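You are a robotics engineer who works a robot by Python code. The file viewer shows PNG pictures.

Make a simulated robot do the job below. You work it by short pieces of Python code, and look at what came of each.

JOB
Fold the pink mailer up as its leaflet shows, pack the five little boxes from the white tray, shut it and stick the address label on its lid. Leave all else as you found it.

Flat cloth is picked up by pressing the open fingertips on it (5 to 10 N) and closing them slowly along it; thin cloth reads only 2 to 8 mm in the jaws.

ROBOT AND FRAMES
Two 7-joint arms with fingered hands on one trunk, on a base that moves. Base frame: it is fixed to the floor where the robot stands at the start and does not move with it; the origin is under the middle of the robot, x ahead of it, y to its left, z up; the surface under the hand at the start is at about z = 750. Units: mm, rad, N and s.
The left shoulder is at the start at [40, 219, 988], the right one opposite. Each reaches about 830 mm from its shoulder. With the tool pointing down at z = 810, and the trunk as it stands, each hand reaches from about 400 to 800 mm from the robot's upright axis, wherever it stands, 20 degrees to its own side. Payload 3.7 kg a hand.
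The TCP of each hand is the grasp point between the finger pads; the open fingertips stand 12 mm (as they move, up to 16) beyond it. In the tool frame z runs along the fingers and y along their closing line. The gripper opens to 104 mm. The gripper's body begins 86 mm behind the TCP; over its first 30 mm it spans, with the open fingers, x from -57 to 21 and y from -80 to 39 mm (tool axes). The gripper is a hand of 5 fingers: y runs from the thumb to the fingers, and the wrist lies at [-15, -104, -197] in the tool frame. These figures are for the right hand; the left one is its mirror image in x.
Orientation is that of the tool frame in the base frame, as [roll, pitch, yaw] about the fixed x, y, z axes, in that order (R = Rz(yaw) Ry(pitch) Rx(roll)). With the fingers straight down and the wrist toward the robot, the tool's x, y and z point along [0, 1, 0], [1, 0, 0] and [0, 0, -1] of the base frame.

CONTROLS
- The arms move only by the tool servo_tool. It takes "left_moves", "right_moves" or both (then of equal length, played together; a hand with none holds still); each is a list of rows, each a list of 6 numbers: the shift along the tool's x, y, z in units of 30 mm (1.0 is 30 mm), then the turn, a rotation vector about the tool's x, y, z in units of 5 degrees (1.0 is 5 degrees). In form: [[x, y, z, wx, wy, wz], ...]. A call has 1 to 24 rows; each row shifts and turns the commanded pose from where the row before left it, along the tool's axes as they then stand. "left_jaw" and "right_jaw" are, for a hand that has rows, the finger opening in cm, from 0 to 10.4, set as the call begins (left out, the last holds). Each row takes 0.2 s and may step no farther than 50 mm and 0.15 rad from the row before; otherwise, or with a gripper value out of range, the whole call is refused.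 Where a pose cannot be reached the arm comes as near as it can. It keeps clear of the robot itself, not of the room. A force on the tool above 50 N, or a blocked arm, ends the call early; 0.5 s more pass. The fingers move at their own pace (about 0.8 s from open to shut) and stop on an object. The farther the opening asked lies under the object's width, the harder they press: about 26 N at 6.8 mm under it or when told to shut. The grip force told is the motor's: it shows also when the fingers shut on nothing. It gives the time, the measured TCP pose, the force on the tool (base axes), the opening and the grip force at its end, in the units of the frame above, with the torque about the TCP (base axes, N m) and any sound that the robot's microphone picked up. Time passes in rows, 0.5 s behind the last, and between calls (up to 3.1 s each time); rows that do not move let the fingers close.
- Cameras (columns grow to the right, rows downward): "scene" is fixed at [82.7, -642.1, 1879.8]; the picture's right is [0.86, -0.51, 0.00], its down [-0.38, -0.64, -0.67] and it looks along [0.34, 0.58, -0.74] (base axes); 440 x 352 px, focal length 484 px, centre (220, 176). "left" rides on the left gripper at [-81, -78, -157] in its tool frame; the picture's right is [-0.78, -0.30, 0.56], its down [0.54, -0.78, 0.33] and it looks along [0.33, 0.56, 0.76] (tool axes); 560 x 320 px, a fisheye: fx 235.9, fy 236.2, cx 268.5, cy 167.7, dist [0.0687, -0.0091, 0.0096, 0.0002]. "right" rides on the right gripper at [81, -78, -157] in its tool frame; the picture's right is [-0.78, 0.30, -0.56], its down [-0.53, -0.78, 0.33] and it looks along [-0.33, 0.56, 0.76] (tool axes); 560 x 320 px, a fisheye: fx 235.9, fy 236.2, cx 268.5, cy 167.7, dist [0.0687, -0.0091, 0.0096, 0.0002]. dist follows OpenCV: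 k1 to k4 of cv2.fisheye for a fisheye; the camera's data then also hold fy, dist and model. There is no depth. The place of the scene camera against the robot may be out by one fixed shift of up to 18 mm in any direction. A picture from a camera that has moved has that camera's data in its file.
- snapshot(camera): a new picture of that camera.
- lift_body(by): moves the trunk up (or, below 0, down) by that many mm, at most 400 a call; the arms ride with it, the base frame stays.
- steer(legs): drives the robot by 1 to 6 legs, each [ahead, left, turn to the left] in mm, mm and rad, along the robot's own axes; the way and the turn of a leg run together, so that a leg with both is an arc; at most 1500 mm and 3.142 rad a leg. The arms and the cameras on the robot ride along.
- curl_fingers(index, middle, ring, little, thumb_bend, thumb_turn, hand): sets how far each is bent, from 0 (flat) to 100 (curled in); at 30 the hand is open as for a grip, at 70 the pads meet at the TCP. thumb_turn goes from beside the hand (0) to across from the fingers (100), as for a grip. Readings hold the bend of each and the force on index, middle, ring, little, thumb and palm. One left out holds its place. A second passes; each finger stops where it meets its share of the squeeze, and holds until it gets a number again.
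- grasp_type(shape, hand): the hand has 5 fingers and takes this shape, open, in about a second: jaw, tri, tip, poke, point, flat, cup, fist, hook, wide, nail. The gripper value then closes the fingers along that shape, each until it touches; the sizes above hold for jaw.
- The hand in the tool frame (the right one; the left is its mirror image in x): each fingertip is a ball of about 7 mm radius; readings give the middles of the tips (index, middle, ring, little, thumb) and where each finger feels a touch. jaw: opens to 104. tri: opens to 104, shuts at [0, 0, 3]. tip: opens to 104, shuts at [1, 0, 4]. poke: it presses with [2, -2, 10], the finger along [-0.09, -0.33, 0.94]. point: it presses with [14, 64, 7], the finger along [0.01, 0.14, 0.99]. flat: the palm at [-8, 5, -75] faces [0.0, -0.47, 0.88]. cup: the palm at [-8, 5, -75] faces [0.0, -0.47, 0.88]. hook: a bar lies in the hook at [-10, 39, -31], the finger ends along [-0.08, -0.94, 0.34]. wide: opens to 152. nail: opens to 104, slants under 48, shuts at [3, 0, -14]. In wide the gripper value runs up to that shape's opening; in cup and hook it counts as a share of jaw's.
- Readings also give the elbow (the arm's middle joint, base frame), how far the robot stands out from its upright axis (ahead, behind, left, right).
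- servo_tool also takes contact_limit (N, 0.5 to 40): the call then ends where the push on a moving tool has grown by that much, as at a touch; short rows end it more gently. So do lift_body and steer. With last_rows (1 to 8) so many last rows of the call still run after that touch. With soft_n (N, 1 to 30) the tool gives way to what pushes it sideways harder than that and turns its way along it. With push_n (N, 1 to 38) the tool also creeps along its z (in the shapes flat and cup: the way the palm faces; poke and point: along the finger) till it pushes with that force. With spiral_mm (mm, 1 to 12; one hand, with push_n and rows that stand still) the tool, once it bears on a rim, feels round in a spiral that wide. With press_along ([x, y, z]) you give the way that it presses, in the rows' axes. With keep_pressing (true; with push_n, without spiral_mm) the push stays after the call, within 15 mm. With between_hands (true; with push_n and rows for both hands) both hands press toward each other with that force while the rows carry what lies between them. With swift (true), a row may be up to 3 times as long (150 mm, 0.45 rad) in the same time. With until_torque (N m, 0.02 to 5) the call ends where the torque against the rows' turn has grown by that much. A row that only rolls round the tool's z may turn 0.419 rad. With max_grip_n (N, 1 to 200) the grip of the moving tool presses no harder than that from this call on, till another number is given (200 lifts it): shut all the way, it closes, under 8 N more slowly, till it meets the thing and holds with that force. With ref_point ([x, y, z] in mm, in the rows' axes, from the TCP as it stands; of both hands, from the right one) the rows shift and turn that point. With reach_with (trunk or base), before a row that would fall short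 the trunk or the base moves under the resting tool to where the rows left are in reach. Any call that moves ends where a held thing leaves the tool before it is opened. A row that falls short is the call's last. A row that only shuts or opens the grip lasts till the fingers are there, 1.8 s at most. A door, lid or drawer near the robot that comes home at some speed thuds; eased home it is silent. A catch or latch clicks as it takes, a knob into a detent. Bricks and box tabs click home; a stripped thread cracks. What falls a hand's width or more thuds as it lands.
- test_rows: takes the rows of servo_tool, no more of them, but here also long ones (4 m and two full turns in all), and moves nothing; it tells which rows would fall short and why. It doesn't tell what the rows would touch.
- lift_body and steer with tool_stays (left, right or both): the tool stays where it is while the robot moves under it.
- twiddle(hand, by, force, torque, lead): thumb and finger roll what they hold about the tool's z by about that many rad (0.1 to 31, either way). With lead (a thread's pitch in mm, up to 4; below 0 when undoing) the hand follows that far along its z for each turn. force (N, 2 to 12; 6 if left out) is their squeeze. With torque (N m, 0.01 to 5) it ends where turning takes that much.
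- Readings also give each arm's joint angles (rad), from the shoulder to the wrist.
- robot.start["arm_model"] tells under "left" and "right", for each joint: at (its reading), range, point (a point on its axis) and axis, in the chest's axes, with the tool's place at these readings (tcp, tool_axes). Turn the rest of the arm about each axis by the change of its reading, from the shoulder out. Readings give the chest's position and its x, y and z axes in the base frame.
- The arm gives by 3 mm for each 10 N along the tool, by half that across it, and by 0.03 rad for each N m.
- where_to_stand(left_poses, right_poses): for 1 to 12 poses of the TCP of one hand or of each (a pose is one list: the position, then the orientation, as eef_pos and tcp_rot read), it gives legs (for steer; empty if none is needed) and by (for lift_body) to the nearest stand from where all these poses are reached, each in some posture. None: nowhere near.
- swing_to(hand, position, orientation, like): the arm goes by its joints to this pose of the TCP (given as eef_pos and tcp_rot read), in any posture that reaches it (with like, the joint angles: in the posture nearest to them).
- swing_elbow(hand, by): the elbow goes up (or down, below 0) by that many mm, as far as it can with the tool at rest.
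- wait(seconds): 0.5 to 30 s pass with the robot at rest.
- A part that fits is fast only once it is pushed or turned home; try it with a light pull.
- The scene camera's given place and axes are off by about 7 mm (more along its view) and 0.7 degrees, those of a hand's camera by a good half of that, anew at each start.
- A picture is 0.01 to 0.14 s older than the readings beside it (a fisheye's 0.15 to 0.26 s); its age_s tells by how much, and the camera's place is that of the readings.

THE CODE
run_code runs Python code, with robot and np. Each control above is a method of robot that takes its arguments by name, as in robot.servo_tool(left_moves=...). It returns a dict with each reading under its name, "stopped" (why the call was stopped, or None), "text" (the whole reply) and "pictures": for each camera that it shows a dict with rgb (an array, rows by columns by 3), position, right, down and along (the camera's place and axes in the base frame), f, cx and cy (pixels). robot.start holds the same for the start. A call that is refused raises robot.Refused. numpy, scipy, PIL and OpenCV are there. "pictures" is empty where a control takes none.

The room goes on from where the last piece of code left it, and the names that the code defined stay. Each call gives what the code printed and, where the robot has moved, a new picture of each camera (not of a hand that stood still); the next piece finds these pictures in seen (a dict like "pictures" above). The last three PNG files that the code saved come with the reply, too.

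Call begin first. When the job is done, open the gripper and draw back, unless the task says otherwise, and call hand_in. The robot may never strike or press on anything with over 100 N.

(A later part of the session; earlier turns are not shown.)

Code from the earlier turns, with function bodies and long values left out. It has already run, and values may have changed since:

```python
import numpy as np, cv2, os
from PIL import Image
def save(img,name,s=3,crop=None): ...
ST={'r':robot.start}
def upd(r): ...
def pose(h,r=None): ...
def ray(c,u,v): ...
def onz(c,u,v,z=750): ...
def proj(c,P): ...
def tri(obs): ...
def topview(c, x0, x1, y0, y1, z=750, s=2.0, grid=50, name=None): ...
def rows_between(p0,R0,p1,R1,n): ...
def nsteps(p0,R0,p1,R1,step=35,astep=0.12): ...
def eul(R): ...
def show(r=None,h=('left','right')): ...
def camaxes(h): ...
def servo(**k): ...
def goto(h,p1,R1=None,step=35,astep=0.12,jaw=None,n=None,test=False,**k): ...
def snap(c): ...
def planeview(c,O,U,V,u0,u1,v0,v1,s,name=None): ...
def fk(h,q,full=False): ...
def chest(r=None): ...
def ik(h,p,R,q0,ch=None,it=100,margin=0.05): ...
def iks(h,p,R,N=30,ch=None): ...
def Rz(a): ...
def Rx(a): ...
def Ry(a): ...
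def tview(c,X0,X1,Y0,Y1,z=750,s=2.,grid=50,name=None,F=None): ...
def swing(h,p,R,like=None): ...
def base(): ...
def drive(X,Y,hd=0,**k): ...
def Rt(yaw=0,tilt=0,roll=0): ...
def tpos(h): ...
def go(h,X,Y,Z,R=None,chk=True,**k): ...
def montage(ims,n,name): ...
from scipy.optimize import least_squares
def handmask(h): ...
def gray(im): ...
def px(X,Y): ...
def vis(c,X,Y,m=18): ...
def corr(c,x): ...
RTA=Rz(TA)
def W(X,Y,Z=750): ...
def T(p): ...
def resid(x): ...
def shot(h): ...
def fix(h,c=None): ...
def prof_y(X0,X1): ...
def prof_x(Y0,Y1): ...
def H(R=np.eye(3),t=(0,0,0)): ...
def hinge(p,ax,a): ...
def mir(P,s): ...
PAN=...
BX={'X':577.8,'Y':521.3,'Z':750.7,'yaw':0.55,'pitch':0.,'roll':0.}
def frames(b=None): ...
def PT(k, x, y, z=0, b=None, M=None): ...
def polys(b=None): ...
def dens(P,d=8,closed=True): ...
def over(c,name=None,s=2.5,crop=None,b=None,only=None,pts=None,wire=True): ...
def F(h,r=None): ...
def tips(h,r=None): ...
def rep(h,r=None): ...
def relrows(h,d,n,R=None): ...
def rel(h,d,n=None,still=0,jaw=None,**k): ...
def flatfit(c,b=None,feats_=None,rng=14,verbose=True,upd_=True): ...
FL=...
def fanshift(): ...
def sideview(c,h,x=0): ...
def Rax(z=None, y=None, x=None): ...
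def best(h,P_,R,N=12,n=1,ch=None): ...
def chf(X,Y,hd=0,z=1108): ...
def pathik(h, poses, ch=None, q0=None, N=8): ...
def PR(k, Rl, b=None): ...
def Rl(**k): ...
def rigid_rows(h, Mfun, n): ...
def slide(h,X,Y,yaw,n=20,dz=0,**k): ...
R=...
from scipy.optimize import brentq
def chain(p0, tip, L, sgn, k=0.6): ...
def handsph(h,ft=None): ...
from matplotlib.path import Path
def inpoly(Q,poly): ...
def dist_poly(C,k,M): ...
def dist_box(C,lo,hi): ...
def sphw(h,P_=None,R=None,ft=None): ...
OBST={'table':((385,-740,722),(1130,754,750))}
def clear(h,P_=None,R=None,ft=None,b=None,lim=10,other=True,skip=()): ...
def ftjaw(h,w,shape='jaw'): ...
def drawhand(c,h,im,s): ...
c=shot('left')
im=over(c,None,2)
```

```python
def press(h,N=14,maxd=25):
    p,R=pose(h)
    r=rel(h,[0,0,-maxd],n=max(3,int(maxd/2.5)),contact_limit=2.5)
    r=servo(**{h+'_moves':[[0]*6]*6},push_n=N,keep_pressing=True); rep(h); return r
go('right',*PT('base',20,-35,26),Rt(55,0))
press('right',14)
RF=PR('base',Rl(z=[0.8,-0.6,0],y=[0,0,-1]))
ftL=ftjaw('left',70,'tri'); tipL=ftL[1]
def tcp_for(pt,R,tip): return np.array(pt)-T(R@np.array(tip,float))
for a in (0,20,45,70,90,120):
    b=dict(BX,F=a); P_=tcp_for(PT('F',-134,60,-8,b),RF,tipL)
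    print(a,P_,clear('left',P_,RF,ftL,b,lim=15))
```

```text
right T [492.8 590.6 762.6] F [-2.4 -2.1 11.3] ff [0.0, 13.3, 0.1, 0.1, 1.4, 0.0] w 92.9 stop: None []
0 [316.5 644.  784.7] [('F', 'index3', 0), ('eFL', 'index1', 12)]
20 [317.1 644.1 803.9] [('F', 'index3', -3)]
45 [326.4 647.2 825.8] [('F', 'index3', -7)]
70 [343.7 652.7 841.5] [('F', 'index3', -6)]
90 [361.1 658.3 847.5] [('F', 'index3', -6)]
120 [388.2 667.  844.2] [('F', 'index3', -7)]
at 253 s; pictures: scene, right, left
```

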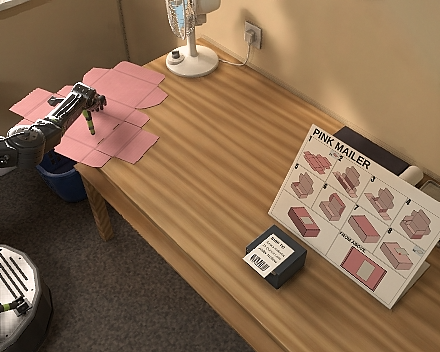

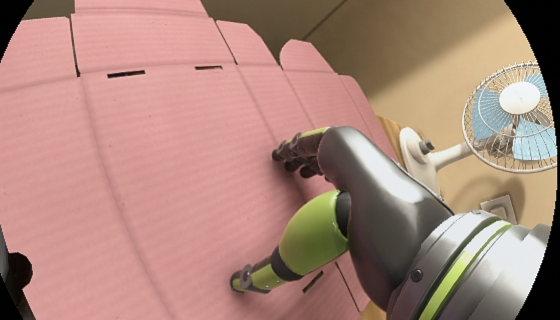

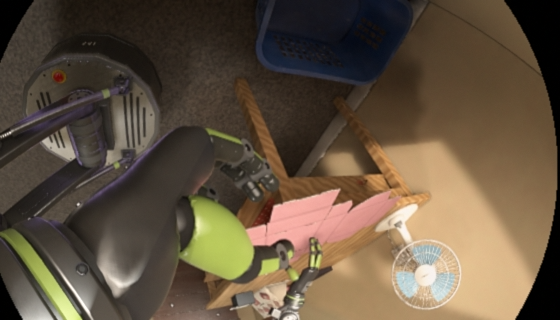

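```python
servo(right_moves=[[0,0,0,-0.1,0,0]]*3+[[0]*6]*4,push_n=14,keep_pressing=True); rep('right'); print(tips('right'))
tipL=ftL[0]
P0=tcp_for(PT('F',-134,65,-14),RF,tipL); zt=T(RF[:,2])
go('left',*(P0-90*zt+[0,0,80]),RF,jaw=7)
go('left',*(P0-70*zt),RF)
go('left',*P0,RF,step=15); rep('left'); print(tips('left'),ST['r']['left_fingertips'])
tipL=np.array(ST['r']['left_fingertips'][0])
def path(h,poses,still=0,jaw=None,**k):
    p,R=pose(h); pk,Rk=T(p),RTA.T@R; rows=[]
    for P_,R_ in poses:
        R_=RTA.T@R_; P_=np.array(P_,float); rows+=rows_between(pk,Rk,P_,R_,nsteps(pk,Rk,P_,R_,40,0.14)); pk,Rk=P_,R_
    rows+=[[0]*6]*still
    for i in range(0,len(rows),24):
        kw={h+'_moves':rows[i:i+24]}
        if jaw is not None: kw[h+'_jaw']=jaw
        r=servo(**kw,**k)
        if r['stopped']: print('STOPPED',r['stopped']); break
    return r
def Fpose(a): return (tcp_for(PT('F',-134,65,-8,dict(BX,F=a)),RF,tipL),RF)
for a0,a1 in ((0,10),(10,25),(25,45)):
    path('left',[Fpose(a) for a in np.linspace(a0,a1,6)],still=4); print(a1,end=' '); rep('left'); rep('right')
BX['F']=45
over(shot('right'),'a.png',2); over(shot('left'),'b.png',2)
```

```text
right T [494.7 591.8 761.6] F [ 1.6 -0.1 13.6] ff [0.0, 4.7, 0.0, 0.0, 10.1, 0.0] w 92.0 stop: None []
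[[524.2 642.6 759.9]
 [539.3 635.3 760. ]
 [552.  624.3 763.4]
 [563.5 614.5 782.3]
 [460.5 545.  759.2]]
!! off left [203.5 888.  866.2] want (np.float64(224.67393541644026), np.float64(660.8394734387308), np.float64(858.7)) ['left hand out of reach, approached as far as the arm can: row 6 (row 6: joint 4 at its end (1 is at the shoulder); short by 28.0 mm and 0.017 rad)']
!! off left [206.3 879.8 861.2] want (np.float64(243.58082306576105), np.float64(654.3180012570865), np.float64(778.7)) ['left hand out of reach, approached as far as the arm can: row 1 (row 1: joint 3, 4 at its end (1 is at the shoulder); short by 21.0 mm and 0.017 rad)']
!! off left [304.8 628.5 784. ] want (np.float64(309.7549298383838), np.float64(631.4928486213312), np.float64(778.7)) []
left T [304.8 628.5 784. ] F [-11.1   4.6  18. ] ff [9.5, 11.3, 0.1, 0.0, 0.0, 0.0] w 67.4 stop: None []
[[310.9 635.  745.9]
 [304.8 617.6 744.2]
 [244.3 623.7 791.2]
 [233.4 614.7 792.5]
 [307.9 627.5 827.6]] [[-7.9, 38.1, 4.2], [10.5, 39.7, 4.1], [24.3, -6.6, -55.7], [36.3, -7.9, -63.0], [-0.3, -43.6, 2.8]]
10 left T [309.1 629.9 788.6] F [-9.5 -1.9  9.9] ff [7.3, 7.0, 0.0, 0.0, 0.1, 0.0] w 70.6 stop: None []
right T [493.4 586.7 773.8] F [ 2.6 -2.8 12.4] ff [0.0, 0.0, 0.0, 0.1, 12.6, 0.1] w 91.8 stop: None []
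25 left T [311.4 634.9 804.1] F [-5.6 -1.5  6.7] ff [5.0, 5.3, 0.0, 0.0, 0.0, 0.0] w 69.4 stop: None []
right T [494.3 587.6 764.6] F [ 2.3 -1.8 11.1] ff [0.0, 4.2, 0.0, 0.1, 8.6, 0.0] w 91.6 stop: None []
45 left T [322.6 640.3 817.3] F [ 0.1 -0.  -0.1] ff [0.0, 0.1, 0.0, 0.1, 0.0, 0.0] w 69.4 stop: None []
right T [495.3 588.4 762.9] F [ 1.  -1.9 14.1] ff [0.0, 5.6, 0.0, 0.1, 8.4, 0.1] w 92.6 stop: None []
at 275 s; pictures: scene, left, a.png, b.png
```

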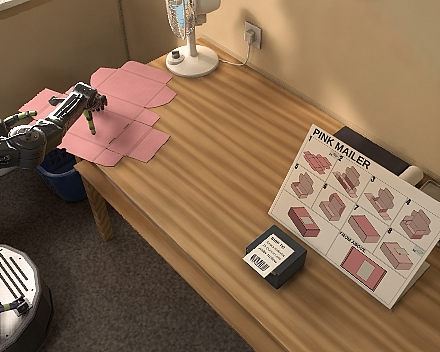

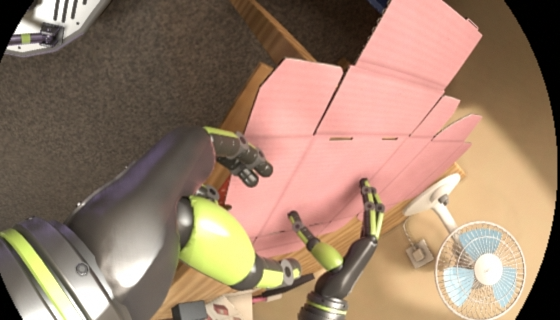

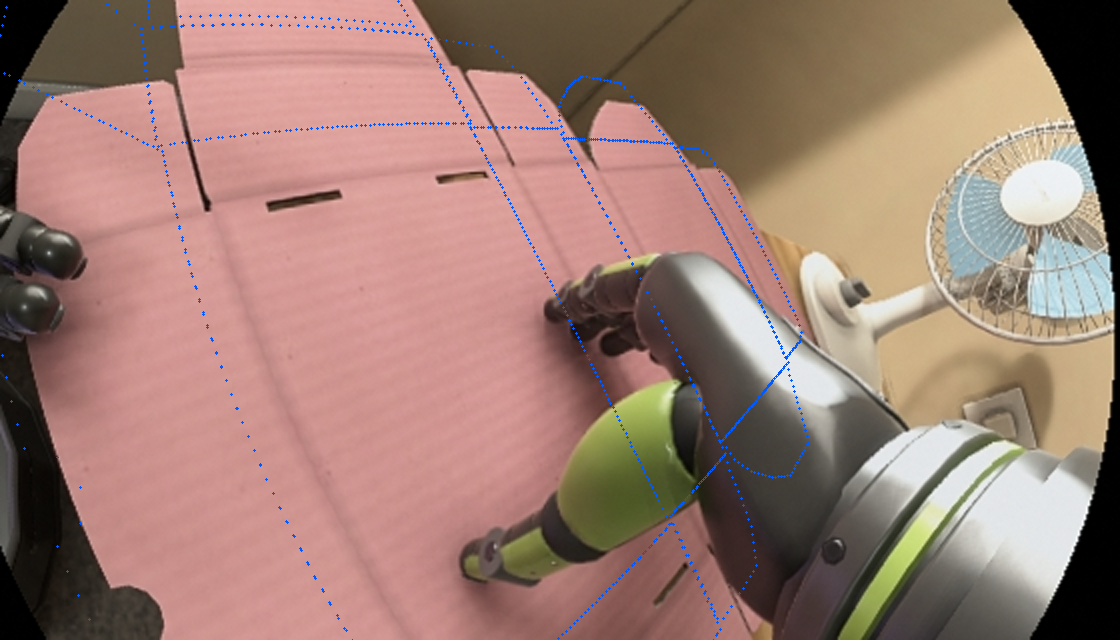

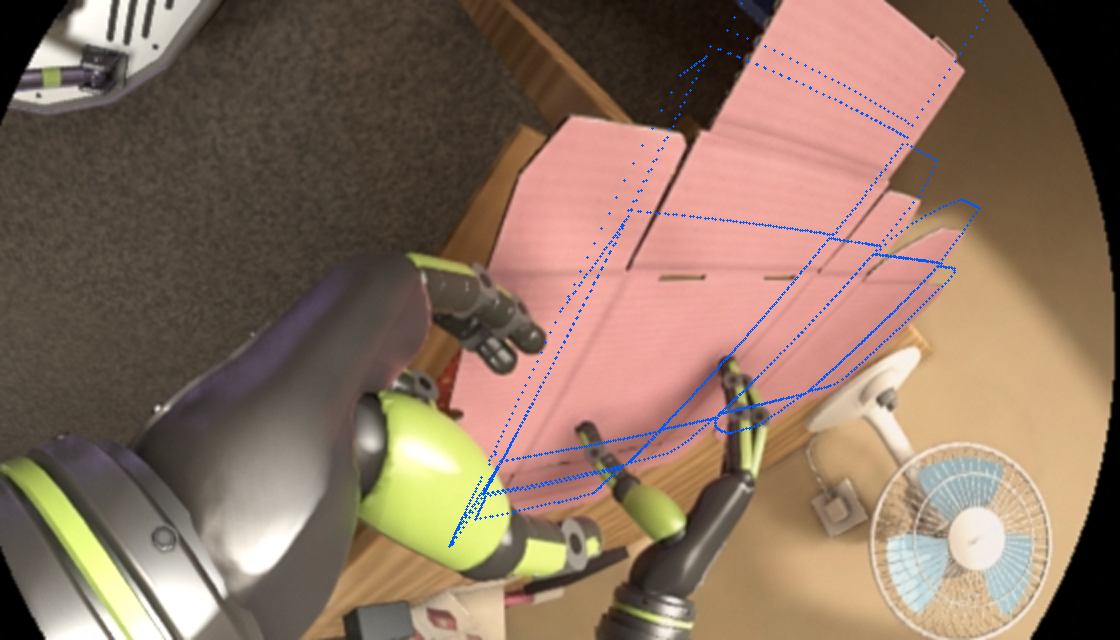

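```python
class Abort(Exception): pass
def servo(allow=False,**k):
    r=upd(robot.servo_tool(**k))
    bad=[l for l in r['text'].split('\n') if 'out of reach' in l or 'fall short' in l or 'fell short' in l]
    snd=[l for l in r['text'].split('\n') if any(w in l.lower() for w in('sound','heard','click','thud','microphone'))]
    if snd: print('SOUND',snd)
    if bad and not allow: raise Abort(bad)
    return r
def reach_ok(h,rows):
    t=robot.test_rows(**{h+'_moves':rows})['text']
    if 'every row is in reach' not in t: raise Abort('test: '+t.split('\n')[0])
def path(h,poses,still=0,jaw=None,step=40,ok=False,test=True,**k):
    p,R=pose(h); pk,Rk=T(p),RTA.T@R; rows=[]
    for P_,R_ in poses:
        R_=RTA.T@R_; P_=np.array(P_,float); rows+=rows_between(pk,Rk,P_,R_,nsteps(pk,Rk,P_,R_,step,0.13)); pk,Rk=P_,R_
    rows+=[[0]*6]*still
    for i in range(0,len(rows),24):
        kw={h+'_moves':rows[i:i+24]}
        if test: reach_ok(h,rows[i:i+24])
        if jaw is not None: kw[h+'_jaw']=jaw
        r=servo(**kw,**k)
        if r['stopped']:
            if not ok: rep(h); raise Abort(r['stopped'])
            print('STOPPED',r['stopped'][:90]); break
    return r
def go(h,X,Y,Z,R=None,step=35,**k):
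    R=pose(h)[1] if R is None else R
    r=path(h,[((X,Y,Z),R)],step=step,**k); e=np.linalg.norm(tpos(h)-[X,Y,Z])
    if e>8 and not k.get('ok'): rep(h); raise Abort('off by %.0f'%e)
    return r
def fitpts(obs,free,b=None,prior=0.01):
    b=b or BX
    def res(x):
        bb=dict(b,**dict(zip(free,x))); M=frames(bb)
        return np.r_[np.concatenate([proj(c,RTA@PT(k,x_,y_,0,M=M))-(np.array(uv)) for c,k,x_,y_,uv in obs]),prior*(x-x0)]
    x0=np.array([b[k] for k in free],float); s=least_squares(res,x0,loss='soft_l1')
    b.update(dict(zip(free,s.x))); print({k:round(float(v),1) for k,v in zip(free,s.x)},'res',np.round(np.linalg.norm(s.fun[:2*len(obs)].reshape(-1,2),axis=1),1))
cr=shot('right'); cl=shot('left'); BX['F']=0
U=lambda u,v,s=2.:((u+.5)/s-.5,(v+.5)/s-.5)
fitpts([(cr,'base',-41.5,117.3,U(304,201)),(cr,'base',41.5,117.3,U(462,177)),(cr,'base',41.5,-117.3,U(670,584)),(cl,'base',-41.5,117.3,U(682,277)),(cl,'base',41.5,117.3,U(780,277)),(cr,'F',-143.2,0,U(146,592)),(cr,'eFL',-136,195,U(50,97)),(cl,'eFL',-136,195,U(570,117)),(cl,'eFL',-148,172,U(520,174))],['X','Y','yaw','F'])
over(cr,'a.png',2); over(cl,'b.png',2); fanshift()
```

```text
{'X': 488.4, 'Y': 593.3, 'yaw': 18.8, 'F': 0.5} res [1.2 0.4 0.6 1.6 1.8 9.9 2.3 0.5 2.1]
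fan shift px -0.01 -0.00 (1px~4mm) q 1.00
at 278 s; pictures: a.png, b.png
```

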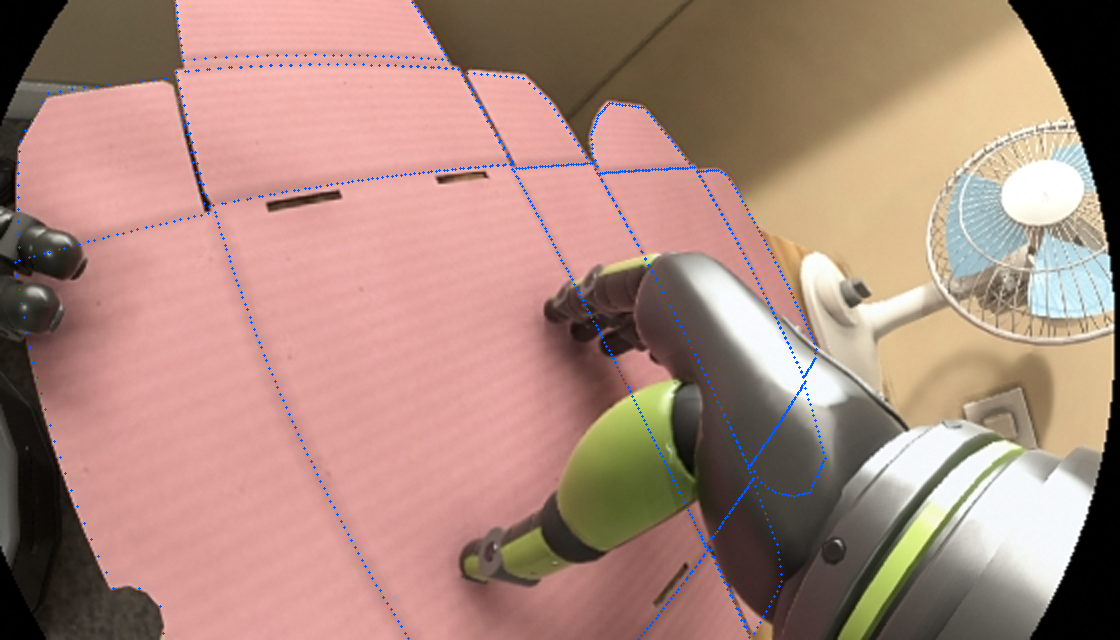

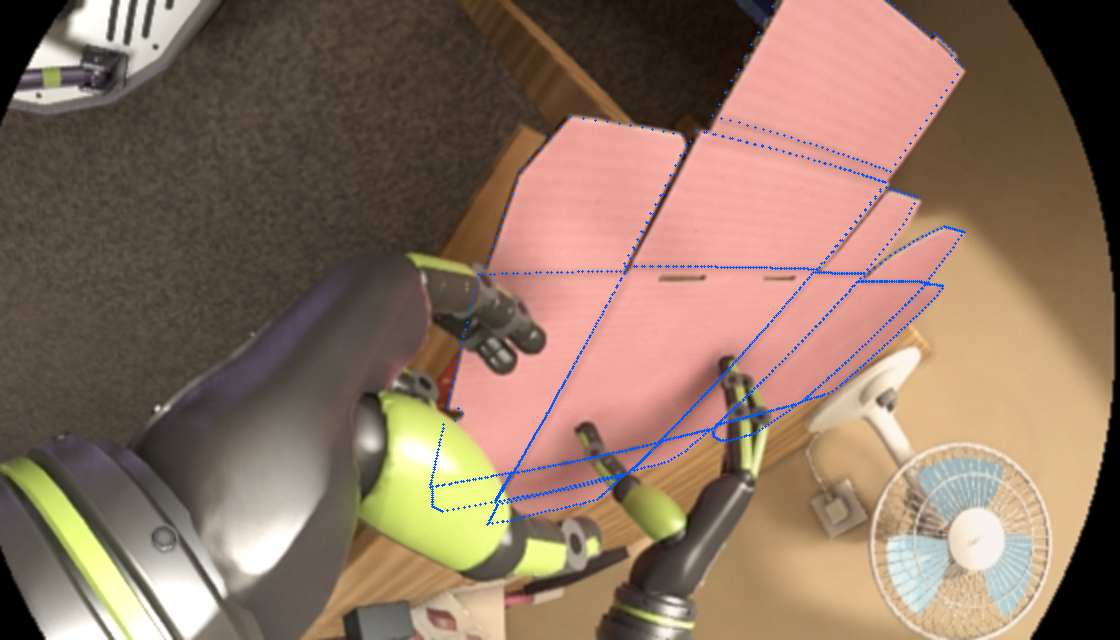

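```python
print(ST['r']['left_joint angles'])
def Fpose(a,off=-8): return (tcp_for(PT('F',-134,80,off,dict(BX,F=a)),RF,tipL),RF)
P0=Fpose(0,-14)[0]; bk=-PT('base',1,0)+PT('base',0,0)
P1=P0+bk*38
print(P0,P1,clear('left',P0,RF,lim=15),clear('left',P1,RF,lim=15))
for dz in (10,20,30): print(clear('left',P1+[0,0,dz],RF,lim=15))
go('left',P1[0],P1[1],815,RF); go('left',*P1,RF,step=10,contact_limit=4)
go('left',*P0,RF,step=10,contact_limit=4); rep('left'); print(tips('left')[:2],ST['r']['left_joint angles'])
over(shot('right'),'a.png',2); over(shot('left'),'b.png',2)
```

```text
[1.225, 0.489, -1.922, 2.107, 0.059, -1.295, -1.461]
[329.2 619.7 774.8] [293.3 607.5 774.8] [('F', 'index3', 11)] []
[('F', 'index3', 13)]
[('F', 'index3', 11)]
[('F', 'index3', 15)]
left T [329.9 622.9 772.8] F [0.4 0.  0.1] ff [0.0, 0.0, 0.1, 0.0, 0.0, 0.0] w 69.4 stop: None []
[[335.5 629.3 730.9]
 [330.7 613.4 730.3]] [1.145, 0.405, -1.939, 1.948, 0.005, -1.241, -1.426]
at 287 s; pictures: scene, left, a.png, b.png
```

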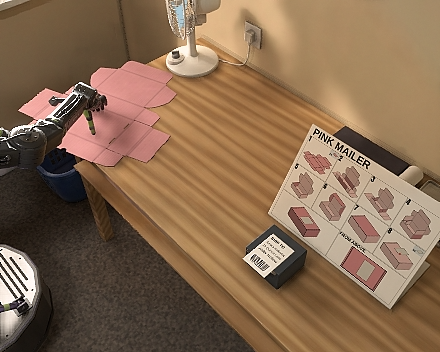

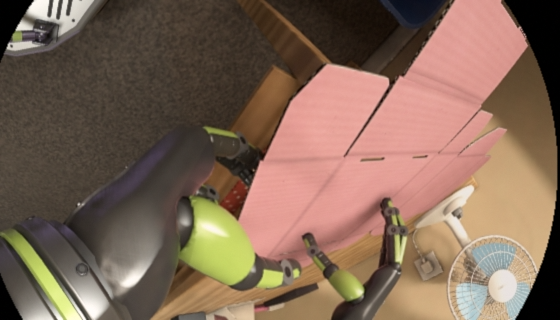

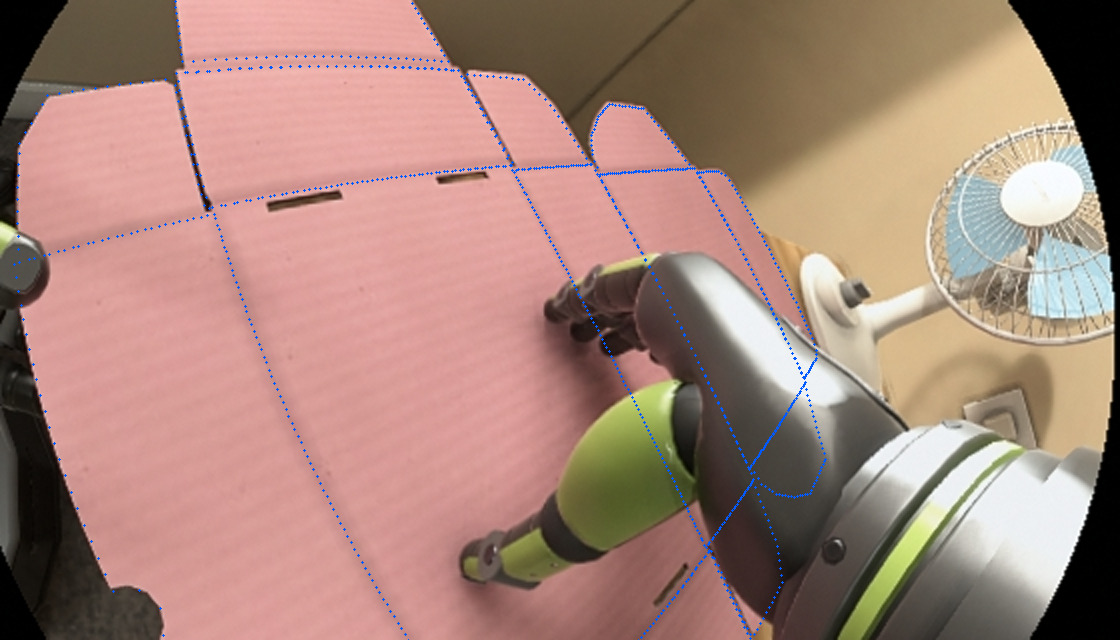

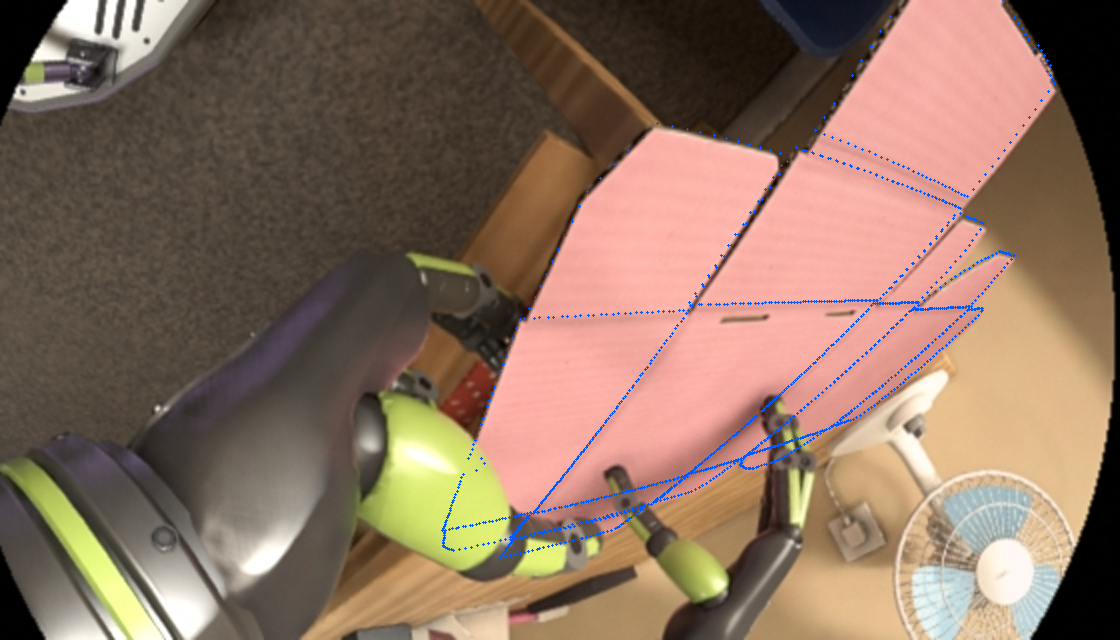

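```python
tipL=np.array(ST['r']['left_fingertips'][0]); print(tipL)
for a0,a1 in ((0,5),(5,12),(12,25),(25,45)):
    path('left',[Fpose(a) for a in np.linspace(a0,a1,5)],still=4); print(a1,end=' '); rep('left'); rep('right')
BX['F']=45
over(shot('right'),'a.png',2); over(shot('left'),'b.png',2)
```

```text
[-7.8 41.9  3.4]
5 left T [331.2 618.3 791.6] F [-0.1 -0.2 -2.4] ff [1.6, 0.8, 0.1, 0.0, 0.0, 0.1] w 69.1 stop: None []
right T [495.4 588.4 763.2] F [ 1.7 -1.  14.3] ff [0.0, 6.9, 0.0, 0.0, 7.9, 0.0] w 91.8 stop: None []
12 left T [327.8 619.1 796. ] F [ 0.5 -0.5 -3. ] ff [2.7, 0.2, 0.0, 0.0, 0.1, 0.0] w 70.6 stop: None []
right T [495.2 588.5 763. ] F [ 1.7 -1.  13.6] ff [0.0, 4.8, 0.0, 0.0, 8.8, 0.0] w 91.6 stop: None []
25 left T [331.5 620.4 806.8] F [-2.7  0.1 -4.8] ff [5.6, 0.0, 0.1, 0.0, 0.0, 0.0] w 69.5 stop: None []
right T [495.2 588.6 763.1] F [ 1.6 -0.8 13.9] ff [0.0, 5.1, 0.1, 0.0, 9.1, 0.0] w 91.5 stop: None []
45 left T [339.9 622.6 827.4] F [-2.2  0.4 -6. ] ff [5.6, 0.0, 0.0, 0.0, 0.1, 0.0] w 69.4 stop: None []
right T [495.5 588.6 763.1] F [ 1.9 -0.6 14. ] ff [0.0, 4.9, 0.0, 0.1, 9.2, 0.0] w 91.5 stop: None []
at 300 s; pictures: scene, left, a.png, b.png
```

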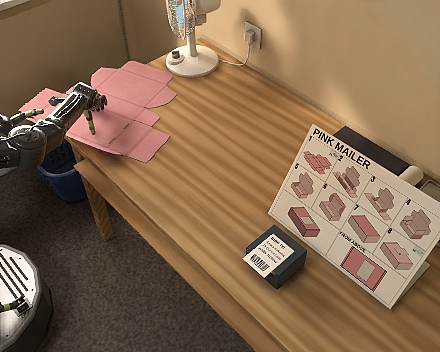

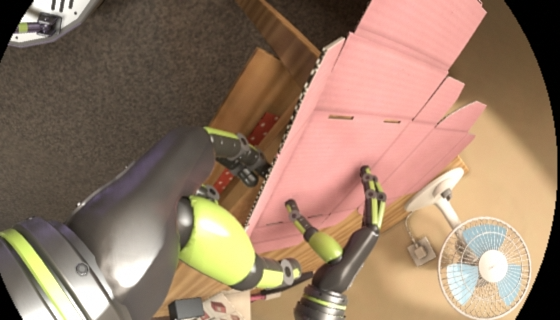

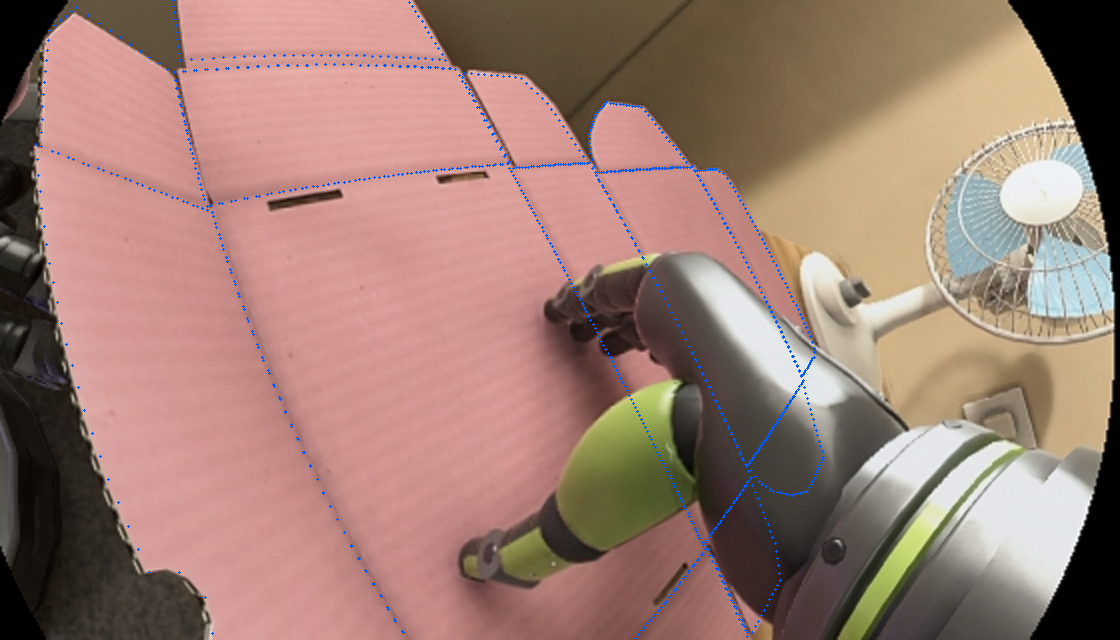

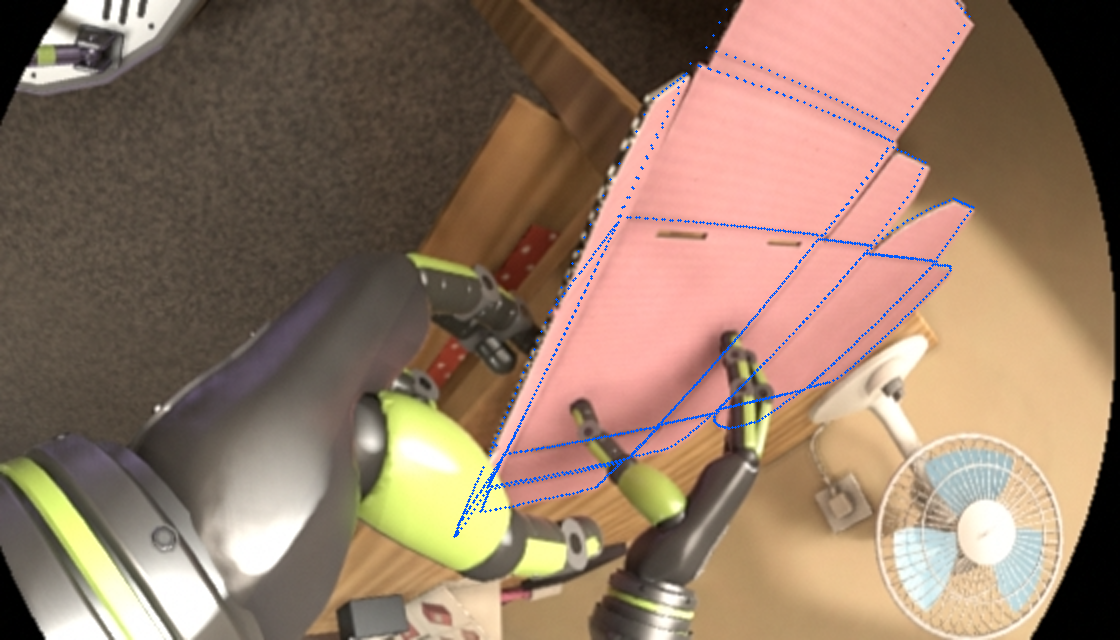

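```python
for a in (100,110,120): print(a,clear('right',b=dict(BX,F=a),skip=('base','table','B')),clear('left',*Fpose(a),b=dict(BX,F=a)))
for a0,a1 in ((45,75),(75,100)):
    path('left',[Fpose(a) for a in np.linspace(a0,a1,8)],still=4); print(a1,end=' '); rep('left'); rep('right')
c1=shot('left'); BX['F']=100; i1=over(c1,None,2)
path('left',[Fpose(a) for a in np.linspace(100,55,8)],still=4); rep('left')
cl=shot('left'); cr=shot('right'); BX['F']=80
montage([i1,over(cl,None,2)],1,'a.png'); over(cr,'b.png',2)
```

```text
100 [] [('F', 'index3', -1)]
110 [('F', 'thumb1', 3)] [('F', 'index3', -1)]
120 [('F', 'thumb1', -9)] [('F', 'index3', -1)]
75 left T [359.5 629.9 842.2] F [-4.5 -0.2 -3.6] ff [5.0, 0.0, 0.0, 0.1, 0.0, 0.0] w 69.3 stop: None []
right T [495.  589.5 763.6] F [ 2.4 -0.5 13.9] ff [0.0, 4.0, 0.0, 0.1, 9.9, 0.0] w 90.9 stop: None []
100 left T [384.7 638.  850. ] F [-3.8 -1.4 -0.7] ff [3.8, 0.1, 0.1, 0.0, 0.1, 0.1] w 68.7 stop: None []
right T [494.7 589.9 763.5] F [ 2.3  0.1 13.9] ff [0.0, 3.2, 0.1, 0.1, 10.8, 0.0] w 91.0 stop: None []
left T [346.5 624.9 833.3] F [-0.5 -0.1 -0.1] ff [0.1, 0.0, 0.0, 0.0, 0.0, 0.0] w 69.7 stop: None []
at 312 s; pictures: scene, left, a.png, b.png
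```

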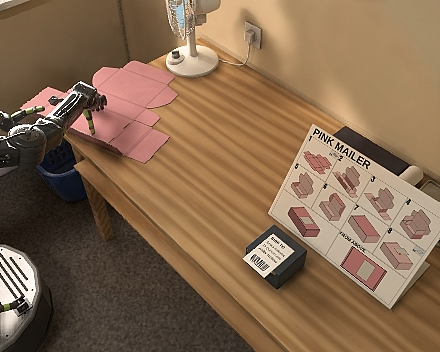

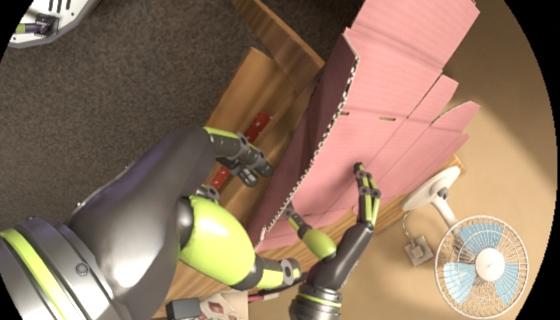

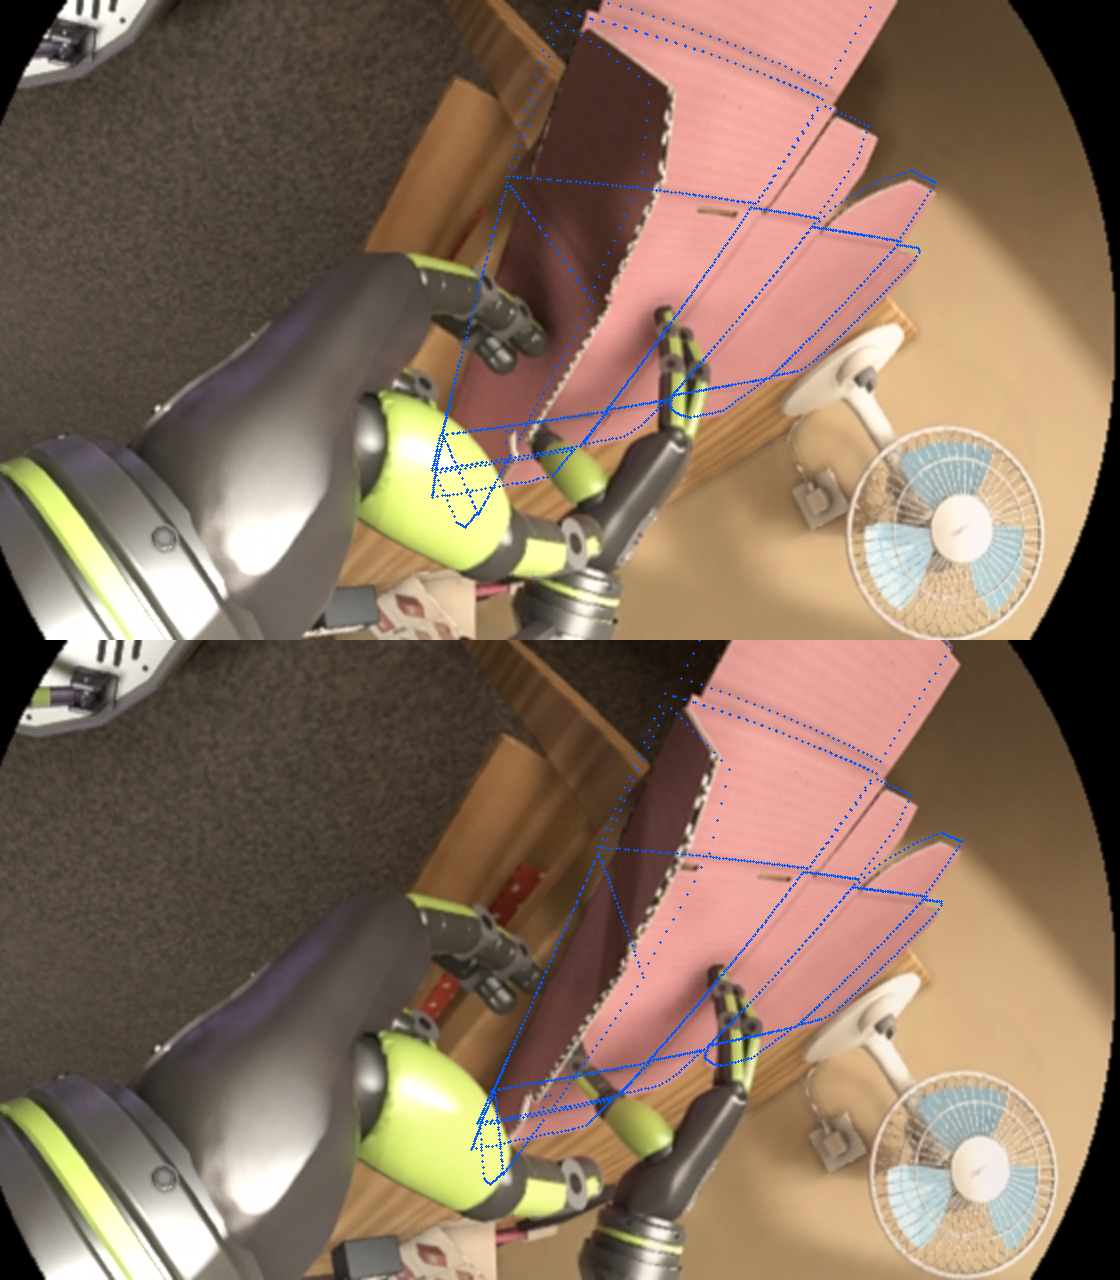

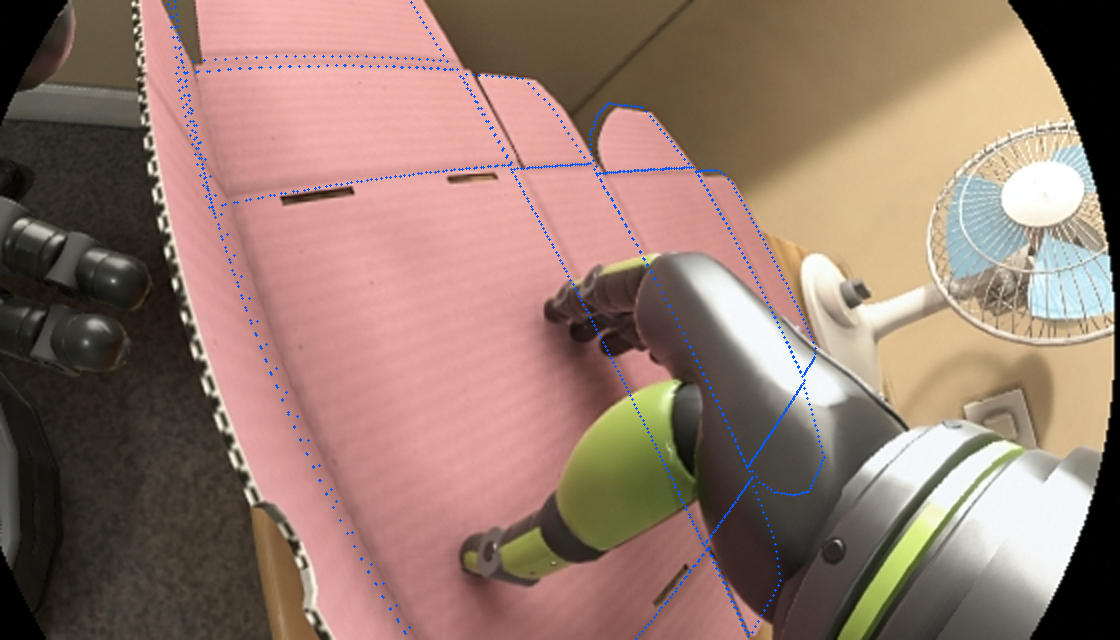

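```python
b1=dict(BX,F=100)
fitpts([(c1,'base',41.5,117.3,U(717,212)),(c1,'eFL',-136,195,U(671,93)),(c1,'eFL',-85,195,U(586,29)),(c1,'eBL',136,195,U(877,137)),(c1,'fL',281,178.5,U(937,188)),(c1,'eFL',-148,172,U(662,185))],['X','Y','yaw','F'],b1)
fitpts([(cr,'base',-41.5,117.3,U(318,195)),(cr,'base',41.5,117.3,U(472,178)),(cl,'base',41.5,117.3,U(774,238)),(cl,'eFL',-136,195,U(717,117)),(cl,'eBL',136,195,U(917,165)),(cr,'F',-153.7,10.5,U(254,505)),(cr,'F',-153.7,-10.5,U(306,608)),(cr,'fL',281,178.5,U(651,112))],['X','Y','yaw','F'])
montage([over(c1,None,2,b=b1),over(cr,None,2)],1,'a.png')
```

```text
{'X': 497.3, 'Y': 594.3, 'yaw': 18.2, 'F': 98.1} res [1.6 0.6 2.1 2.7 0.4 3.4]
{'X': 491.4, 'Y': 594.2, 'yaw': 17.0, 'F': 65.9} res [1.  0.7 3.  3.3 2.9 1.4 2.1 1.7]
at 312 s; pictures: a.png
```

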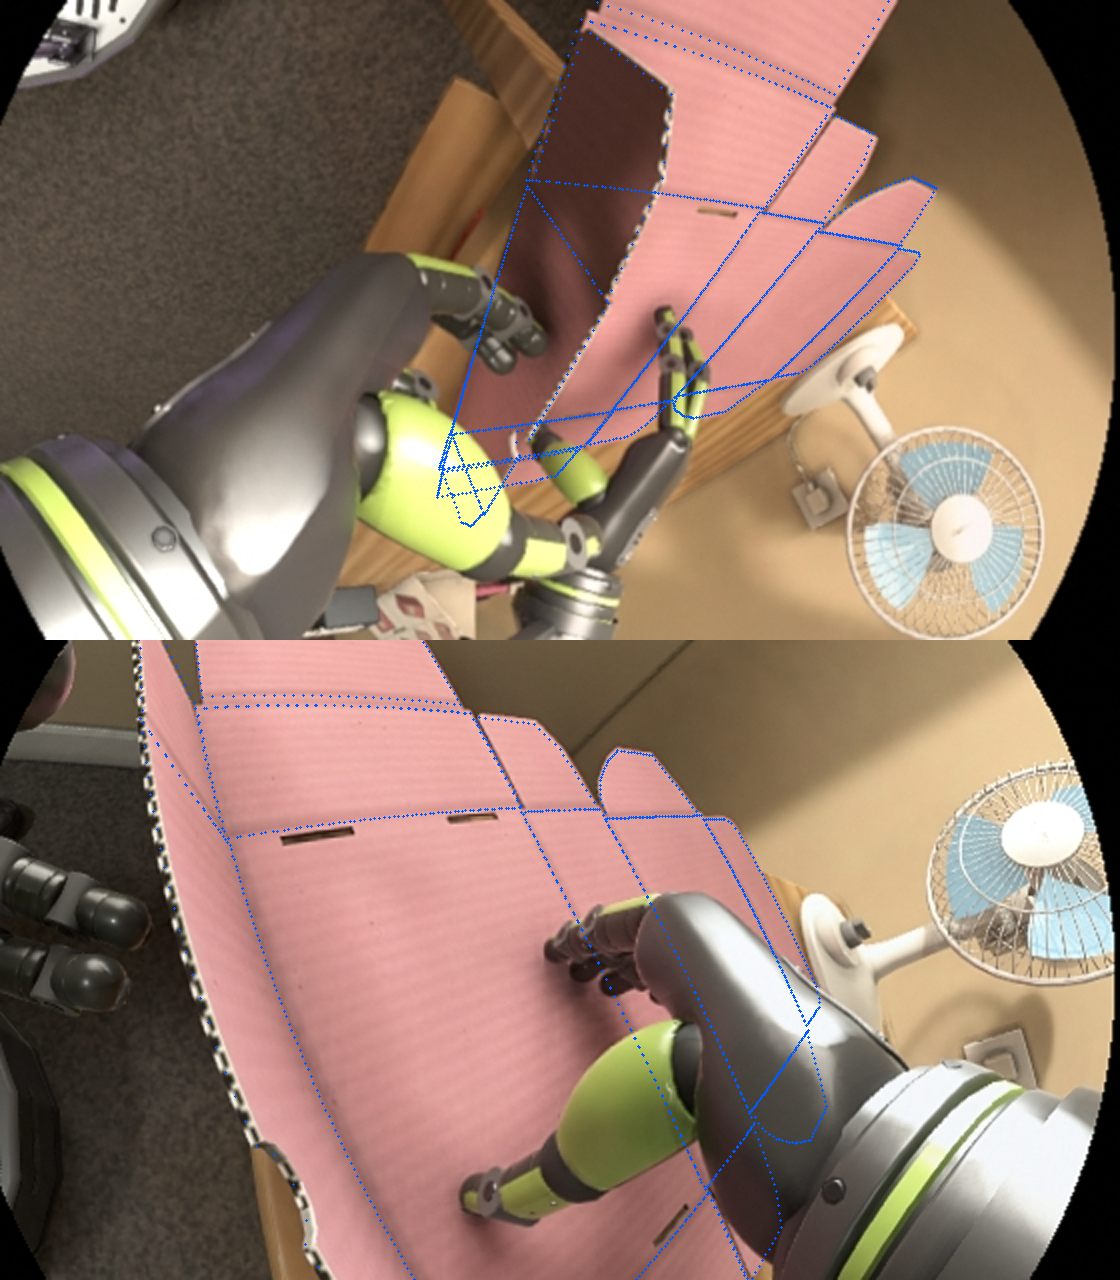

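```python
def Fpose(a,off=-8,y=60): return (tcp_for(PT('F',-136,y,off,dict(BX,F=a)),RF,tipL),RF)
PH=PT('base',28,5,12); RH=Rt(70,1.5)
print(clear('right',PH,RH,b=dict(BX,F=125),skip=('base','table','B'),other=Fpose(125)))
rel('right',[0,0,15],n=2)
go('right',*(PH+[0,0,14]),RH)
press('right',16); print(tips('right'))
flatfit(shot('right'),feats_=[(41,117),(-41,117),(41,-117),(80,198),(154,116),(80,122)],rng=8)
path('left',[Fpose(a) for a in np.linspace(55,122,16)],still=4); rep('left'); rep('right')
c1=shot('left'); c2=shot('right'); BX['F']=122; montage([over(c1,None,2),over(c2,None,2)],1,'a.png')
path('left',[Fpose(a) for a in np.linspace(122,75,8)],still=4); rep('left')
cl=shot('left'); cr=shot('right'); BX['F']=90
montage([over(cl,None,2),over(cr,None,2)],1,'b.png')
```

```text
[]
Traceback (most recent call last):
  File "code46", line 6, in <module>
    go('right',*(PH+[0,0,14]),RH)
    ~~^^^^^^^^^^^^^^^^^^^^^^^^^^^
  File "code41", line 29, in go
    r=path(h,[((X,Y,Z),R)],step=step,**k); e=np.linalg.norm(tpos(h)-[X,Y,Z])
  File "code41", line 20, in path
    if test: reach_ok(h,rows[i:i+24])
             ~~~~~~~~^^^^^^^^^^^^^^^^
  File "code41", line 12, in reach_ok
    if 'every row is in reach' not in t: raise Abort('test: '+t.split('\n')[0])
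                                         ^^^^^^^^^^^^^^^^^^^^^^^^^^^^^^^^^^^^^^
Abort: test: right hand would fall short: row 3 (row 3: the arm is stretched; short by 6.0 mm and 0.07 rad; the last pose is in reach with the trunk moved by -100.0 mm; with reach_with the robot looks for a place from which the rows are in reach)
at 316 s; pictures: scene, right, left
```

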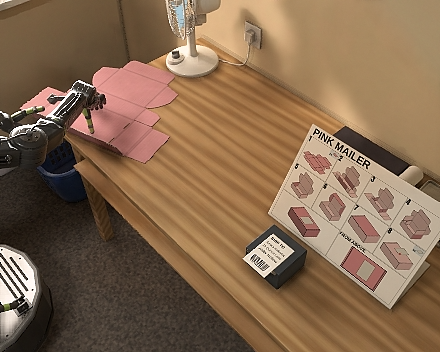

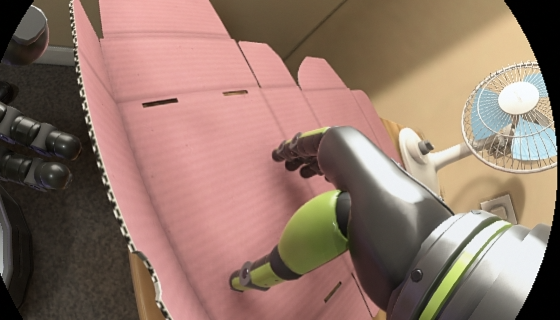

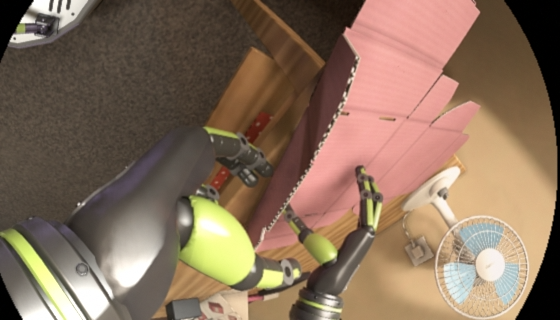

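```python
PH=PT('base',38,-25,12); RH=Rt(52,1.5)
print(clear('right',PH,RH,b=dict(BX,F=125),skip=('base','table','B'),other=Fpose(125)))
go('right',*(PH+[0,0,14]),RH)
press('right',16); print(tips('right'))
flatfit(shot('right'),feats_=[(41,117),(-41,117),(41,-117),(80,198),(154,116),(80,122)],rng=8)
path('left',[Fpose(a) for a in np.linspace(55,122,16)],still=4); rep('left'); rep('right')
c1=shot('left'); c2=shot('right'); BX['F']=122; montage([over(c1,None,2),over(c2,None,2)],1,'a.png')
path('left',[Fpose(a) for a in np.linspace(122,75,8)],still=4); rep('left')
cl=shot('left'); cr=shot('right'); BX['F']=90
montage([over(cl,None,2),over(cr,None,2)],1,'b.png')
```

```text
[]
Traceback (most recent call last):
  File "code47", line 5, in <module>
    press('right',16); print(tips('right'))
    ~~~~~^^^^^^^^^^^^
  File "code39", line 5, in press
    r=servo(**{h+'_moves':[[0]*6]*6},push_n=N,keep_pressing=True); rep(h); return r
  File "code41", line 8, in servo
    if bad and not allow: raise Abort(bad)
                          ^^^^^^^^^^^^^^^^
Abort: ['right hand out of reach, approached as far as the arm can: row 2 (row 2: the arm is stretched; short by 0.0 mm and 0.0 rad)']
at 323 s; pictures: scene, right, left
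```

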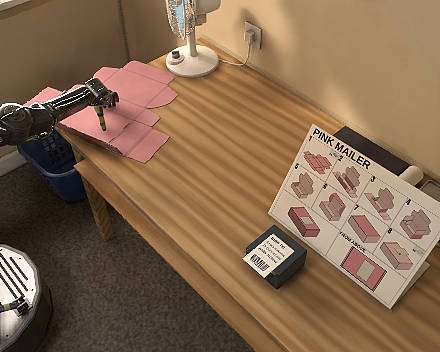

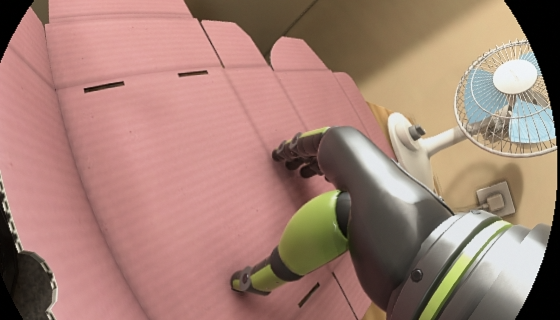

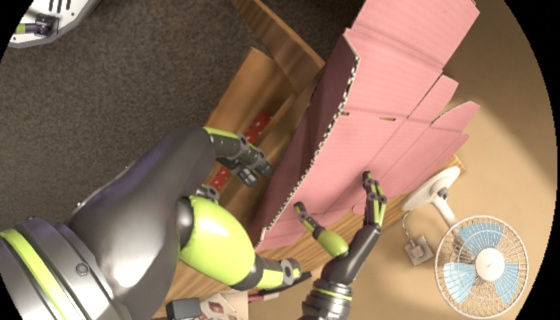

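```python
rel('right',[0,0,12],n=2)
r=upd(robot.steer(legs=[[50,0,0]],tool_stays='both')); print(base(),r['stopped'],r['right_joint angles'],r['left_joint angles'])
go('right',*(PH+[0,0,12]),RH)
press('right',16); print(tips('right'))
flatfit(shot('right'),feats_=[(41,117),(-41,117),(41,-117),(80,198),(154,116),(80,122)],rng=8)
path('left',[Fpose(a) for a in np.linspace(55,122,16)],still=4); rep('left'); rep('right')
c1=shot('left'); c2=shot('right'); BX['F']=122; montage([over(c1,None,2),over(c2,None,2)],1,'a.png')
path('left',[Fpose(a) for a in np.linspace(122,75,8)],still=4); rep('left')
cl=shot('left'); cr=shot('right'); BX['F']=90
montage([over(cl,None,2),over(cr,None,2)],1,'b.png')
```

```text
[-98.4 616.3   0.1] None [1.206, 0.298, -1.349, 0.96, 1.438, -0.812, -0.36] [1.215, 0.433, -1.908, 2.187, 0.077, -1.431, -1.456]
right T [535.5 581.5 761.9] F [-2.9 -2.2 13.6] ff [0.1, 9.2, 0.0, 0.1, 8.3, 0.0] w 93.0 stop: None []
[[567.4 630.9 760.7]
 [580.2 620.6 758.4]
 [594.3 611.2 763.9]
 [605.4 600.6 782.5]
 [498.8 534.1 758.1]]
fit n 5 XY [492.5 598.5] yaw 17.52 res 1.4
left T [414.1 631.  845.4] F [-4.3 -2.2  0.9] ff [4.4, 0.1, 0.0, 0.1, 0.0, 0.0] w 69.6 stop: None []
right T [537.2 584.1 762.1] F [-0.5 -1.3 15.6] ff [0.0, 6.2, 0.0, 0.0, 9.4, 0.0] w 92.9 stop: None []
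left T [373.5 620.7 842. ] F [-0.2 -0.1 -0.2] ff [0.0, 0.0, 0.0, 0.0, 0.0, 0.0] w 70.2 stop: None []
at 342 s; pictures: scene, right, left, a.png, b.png
```

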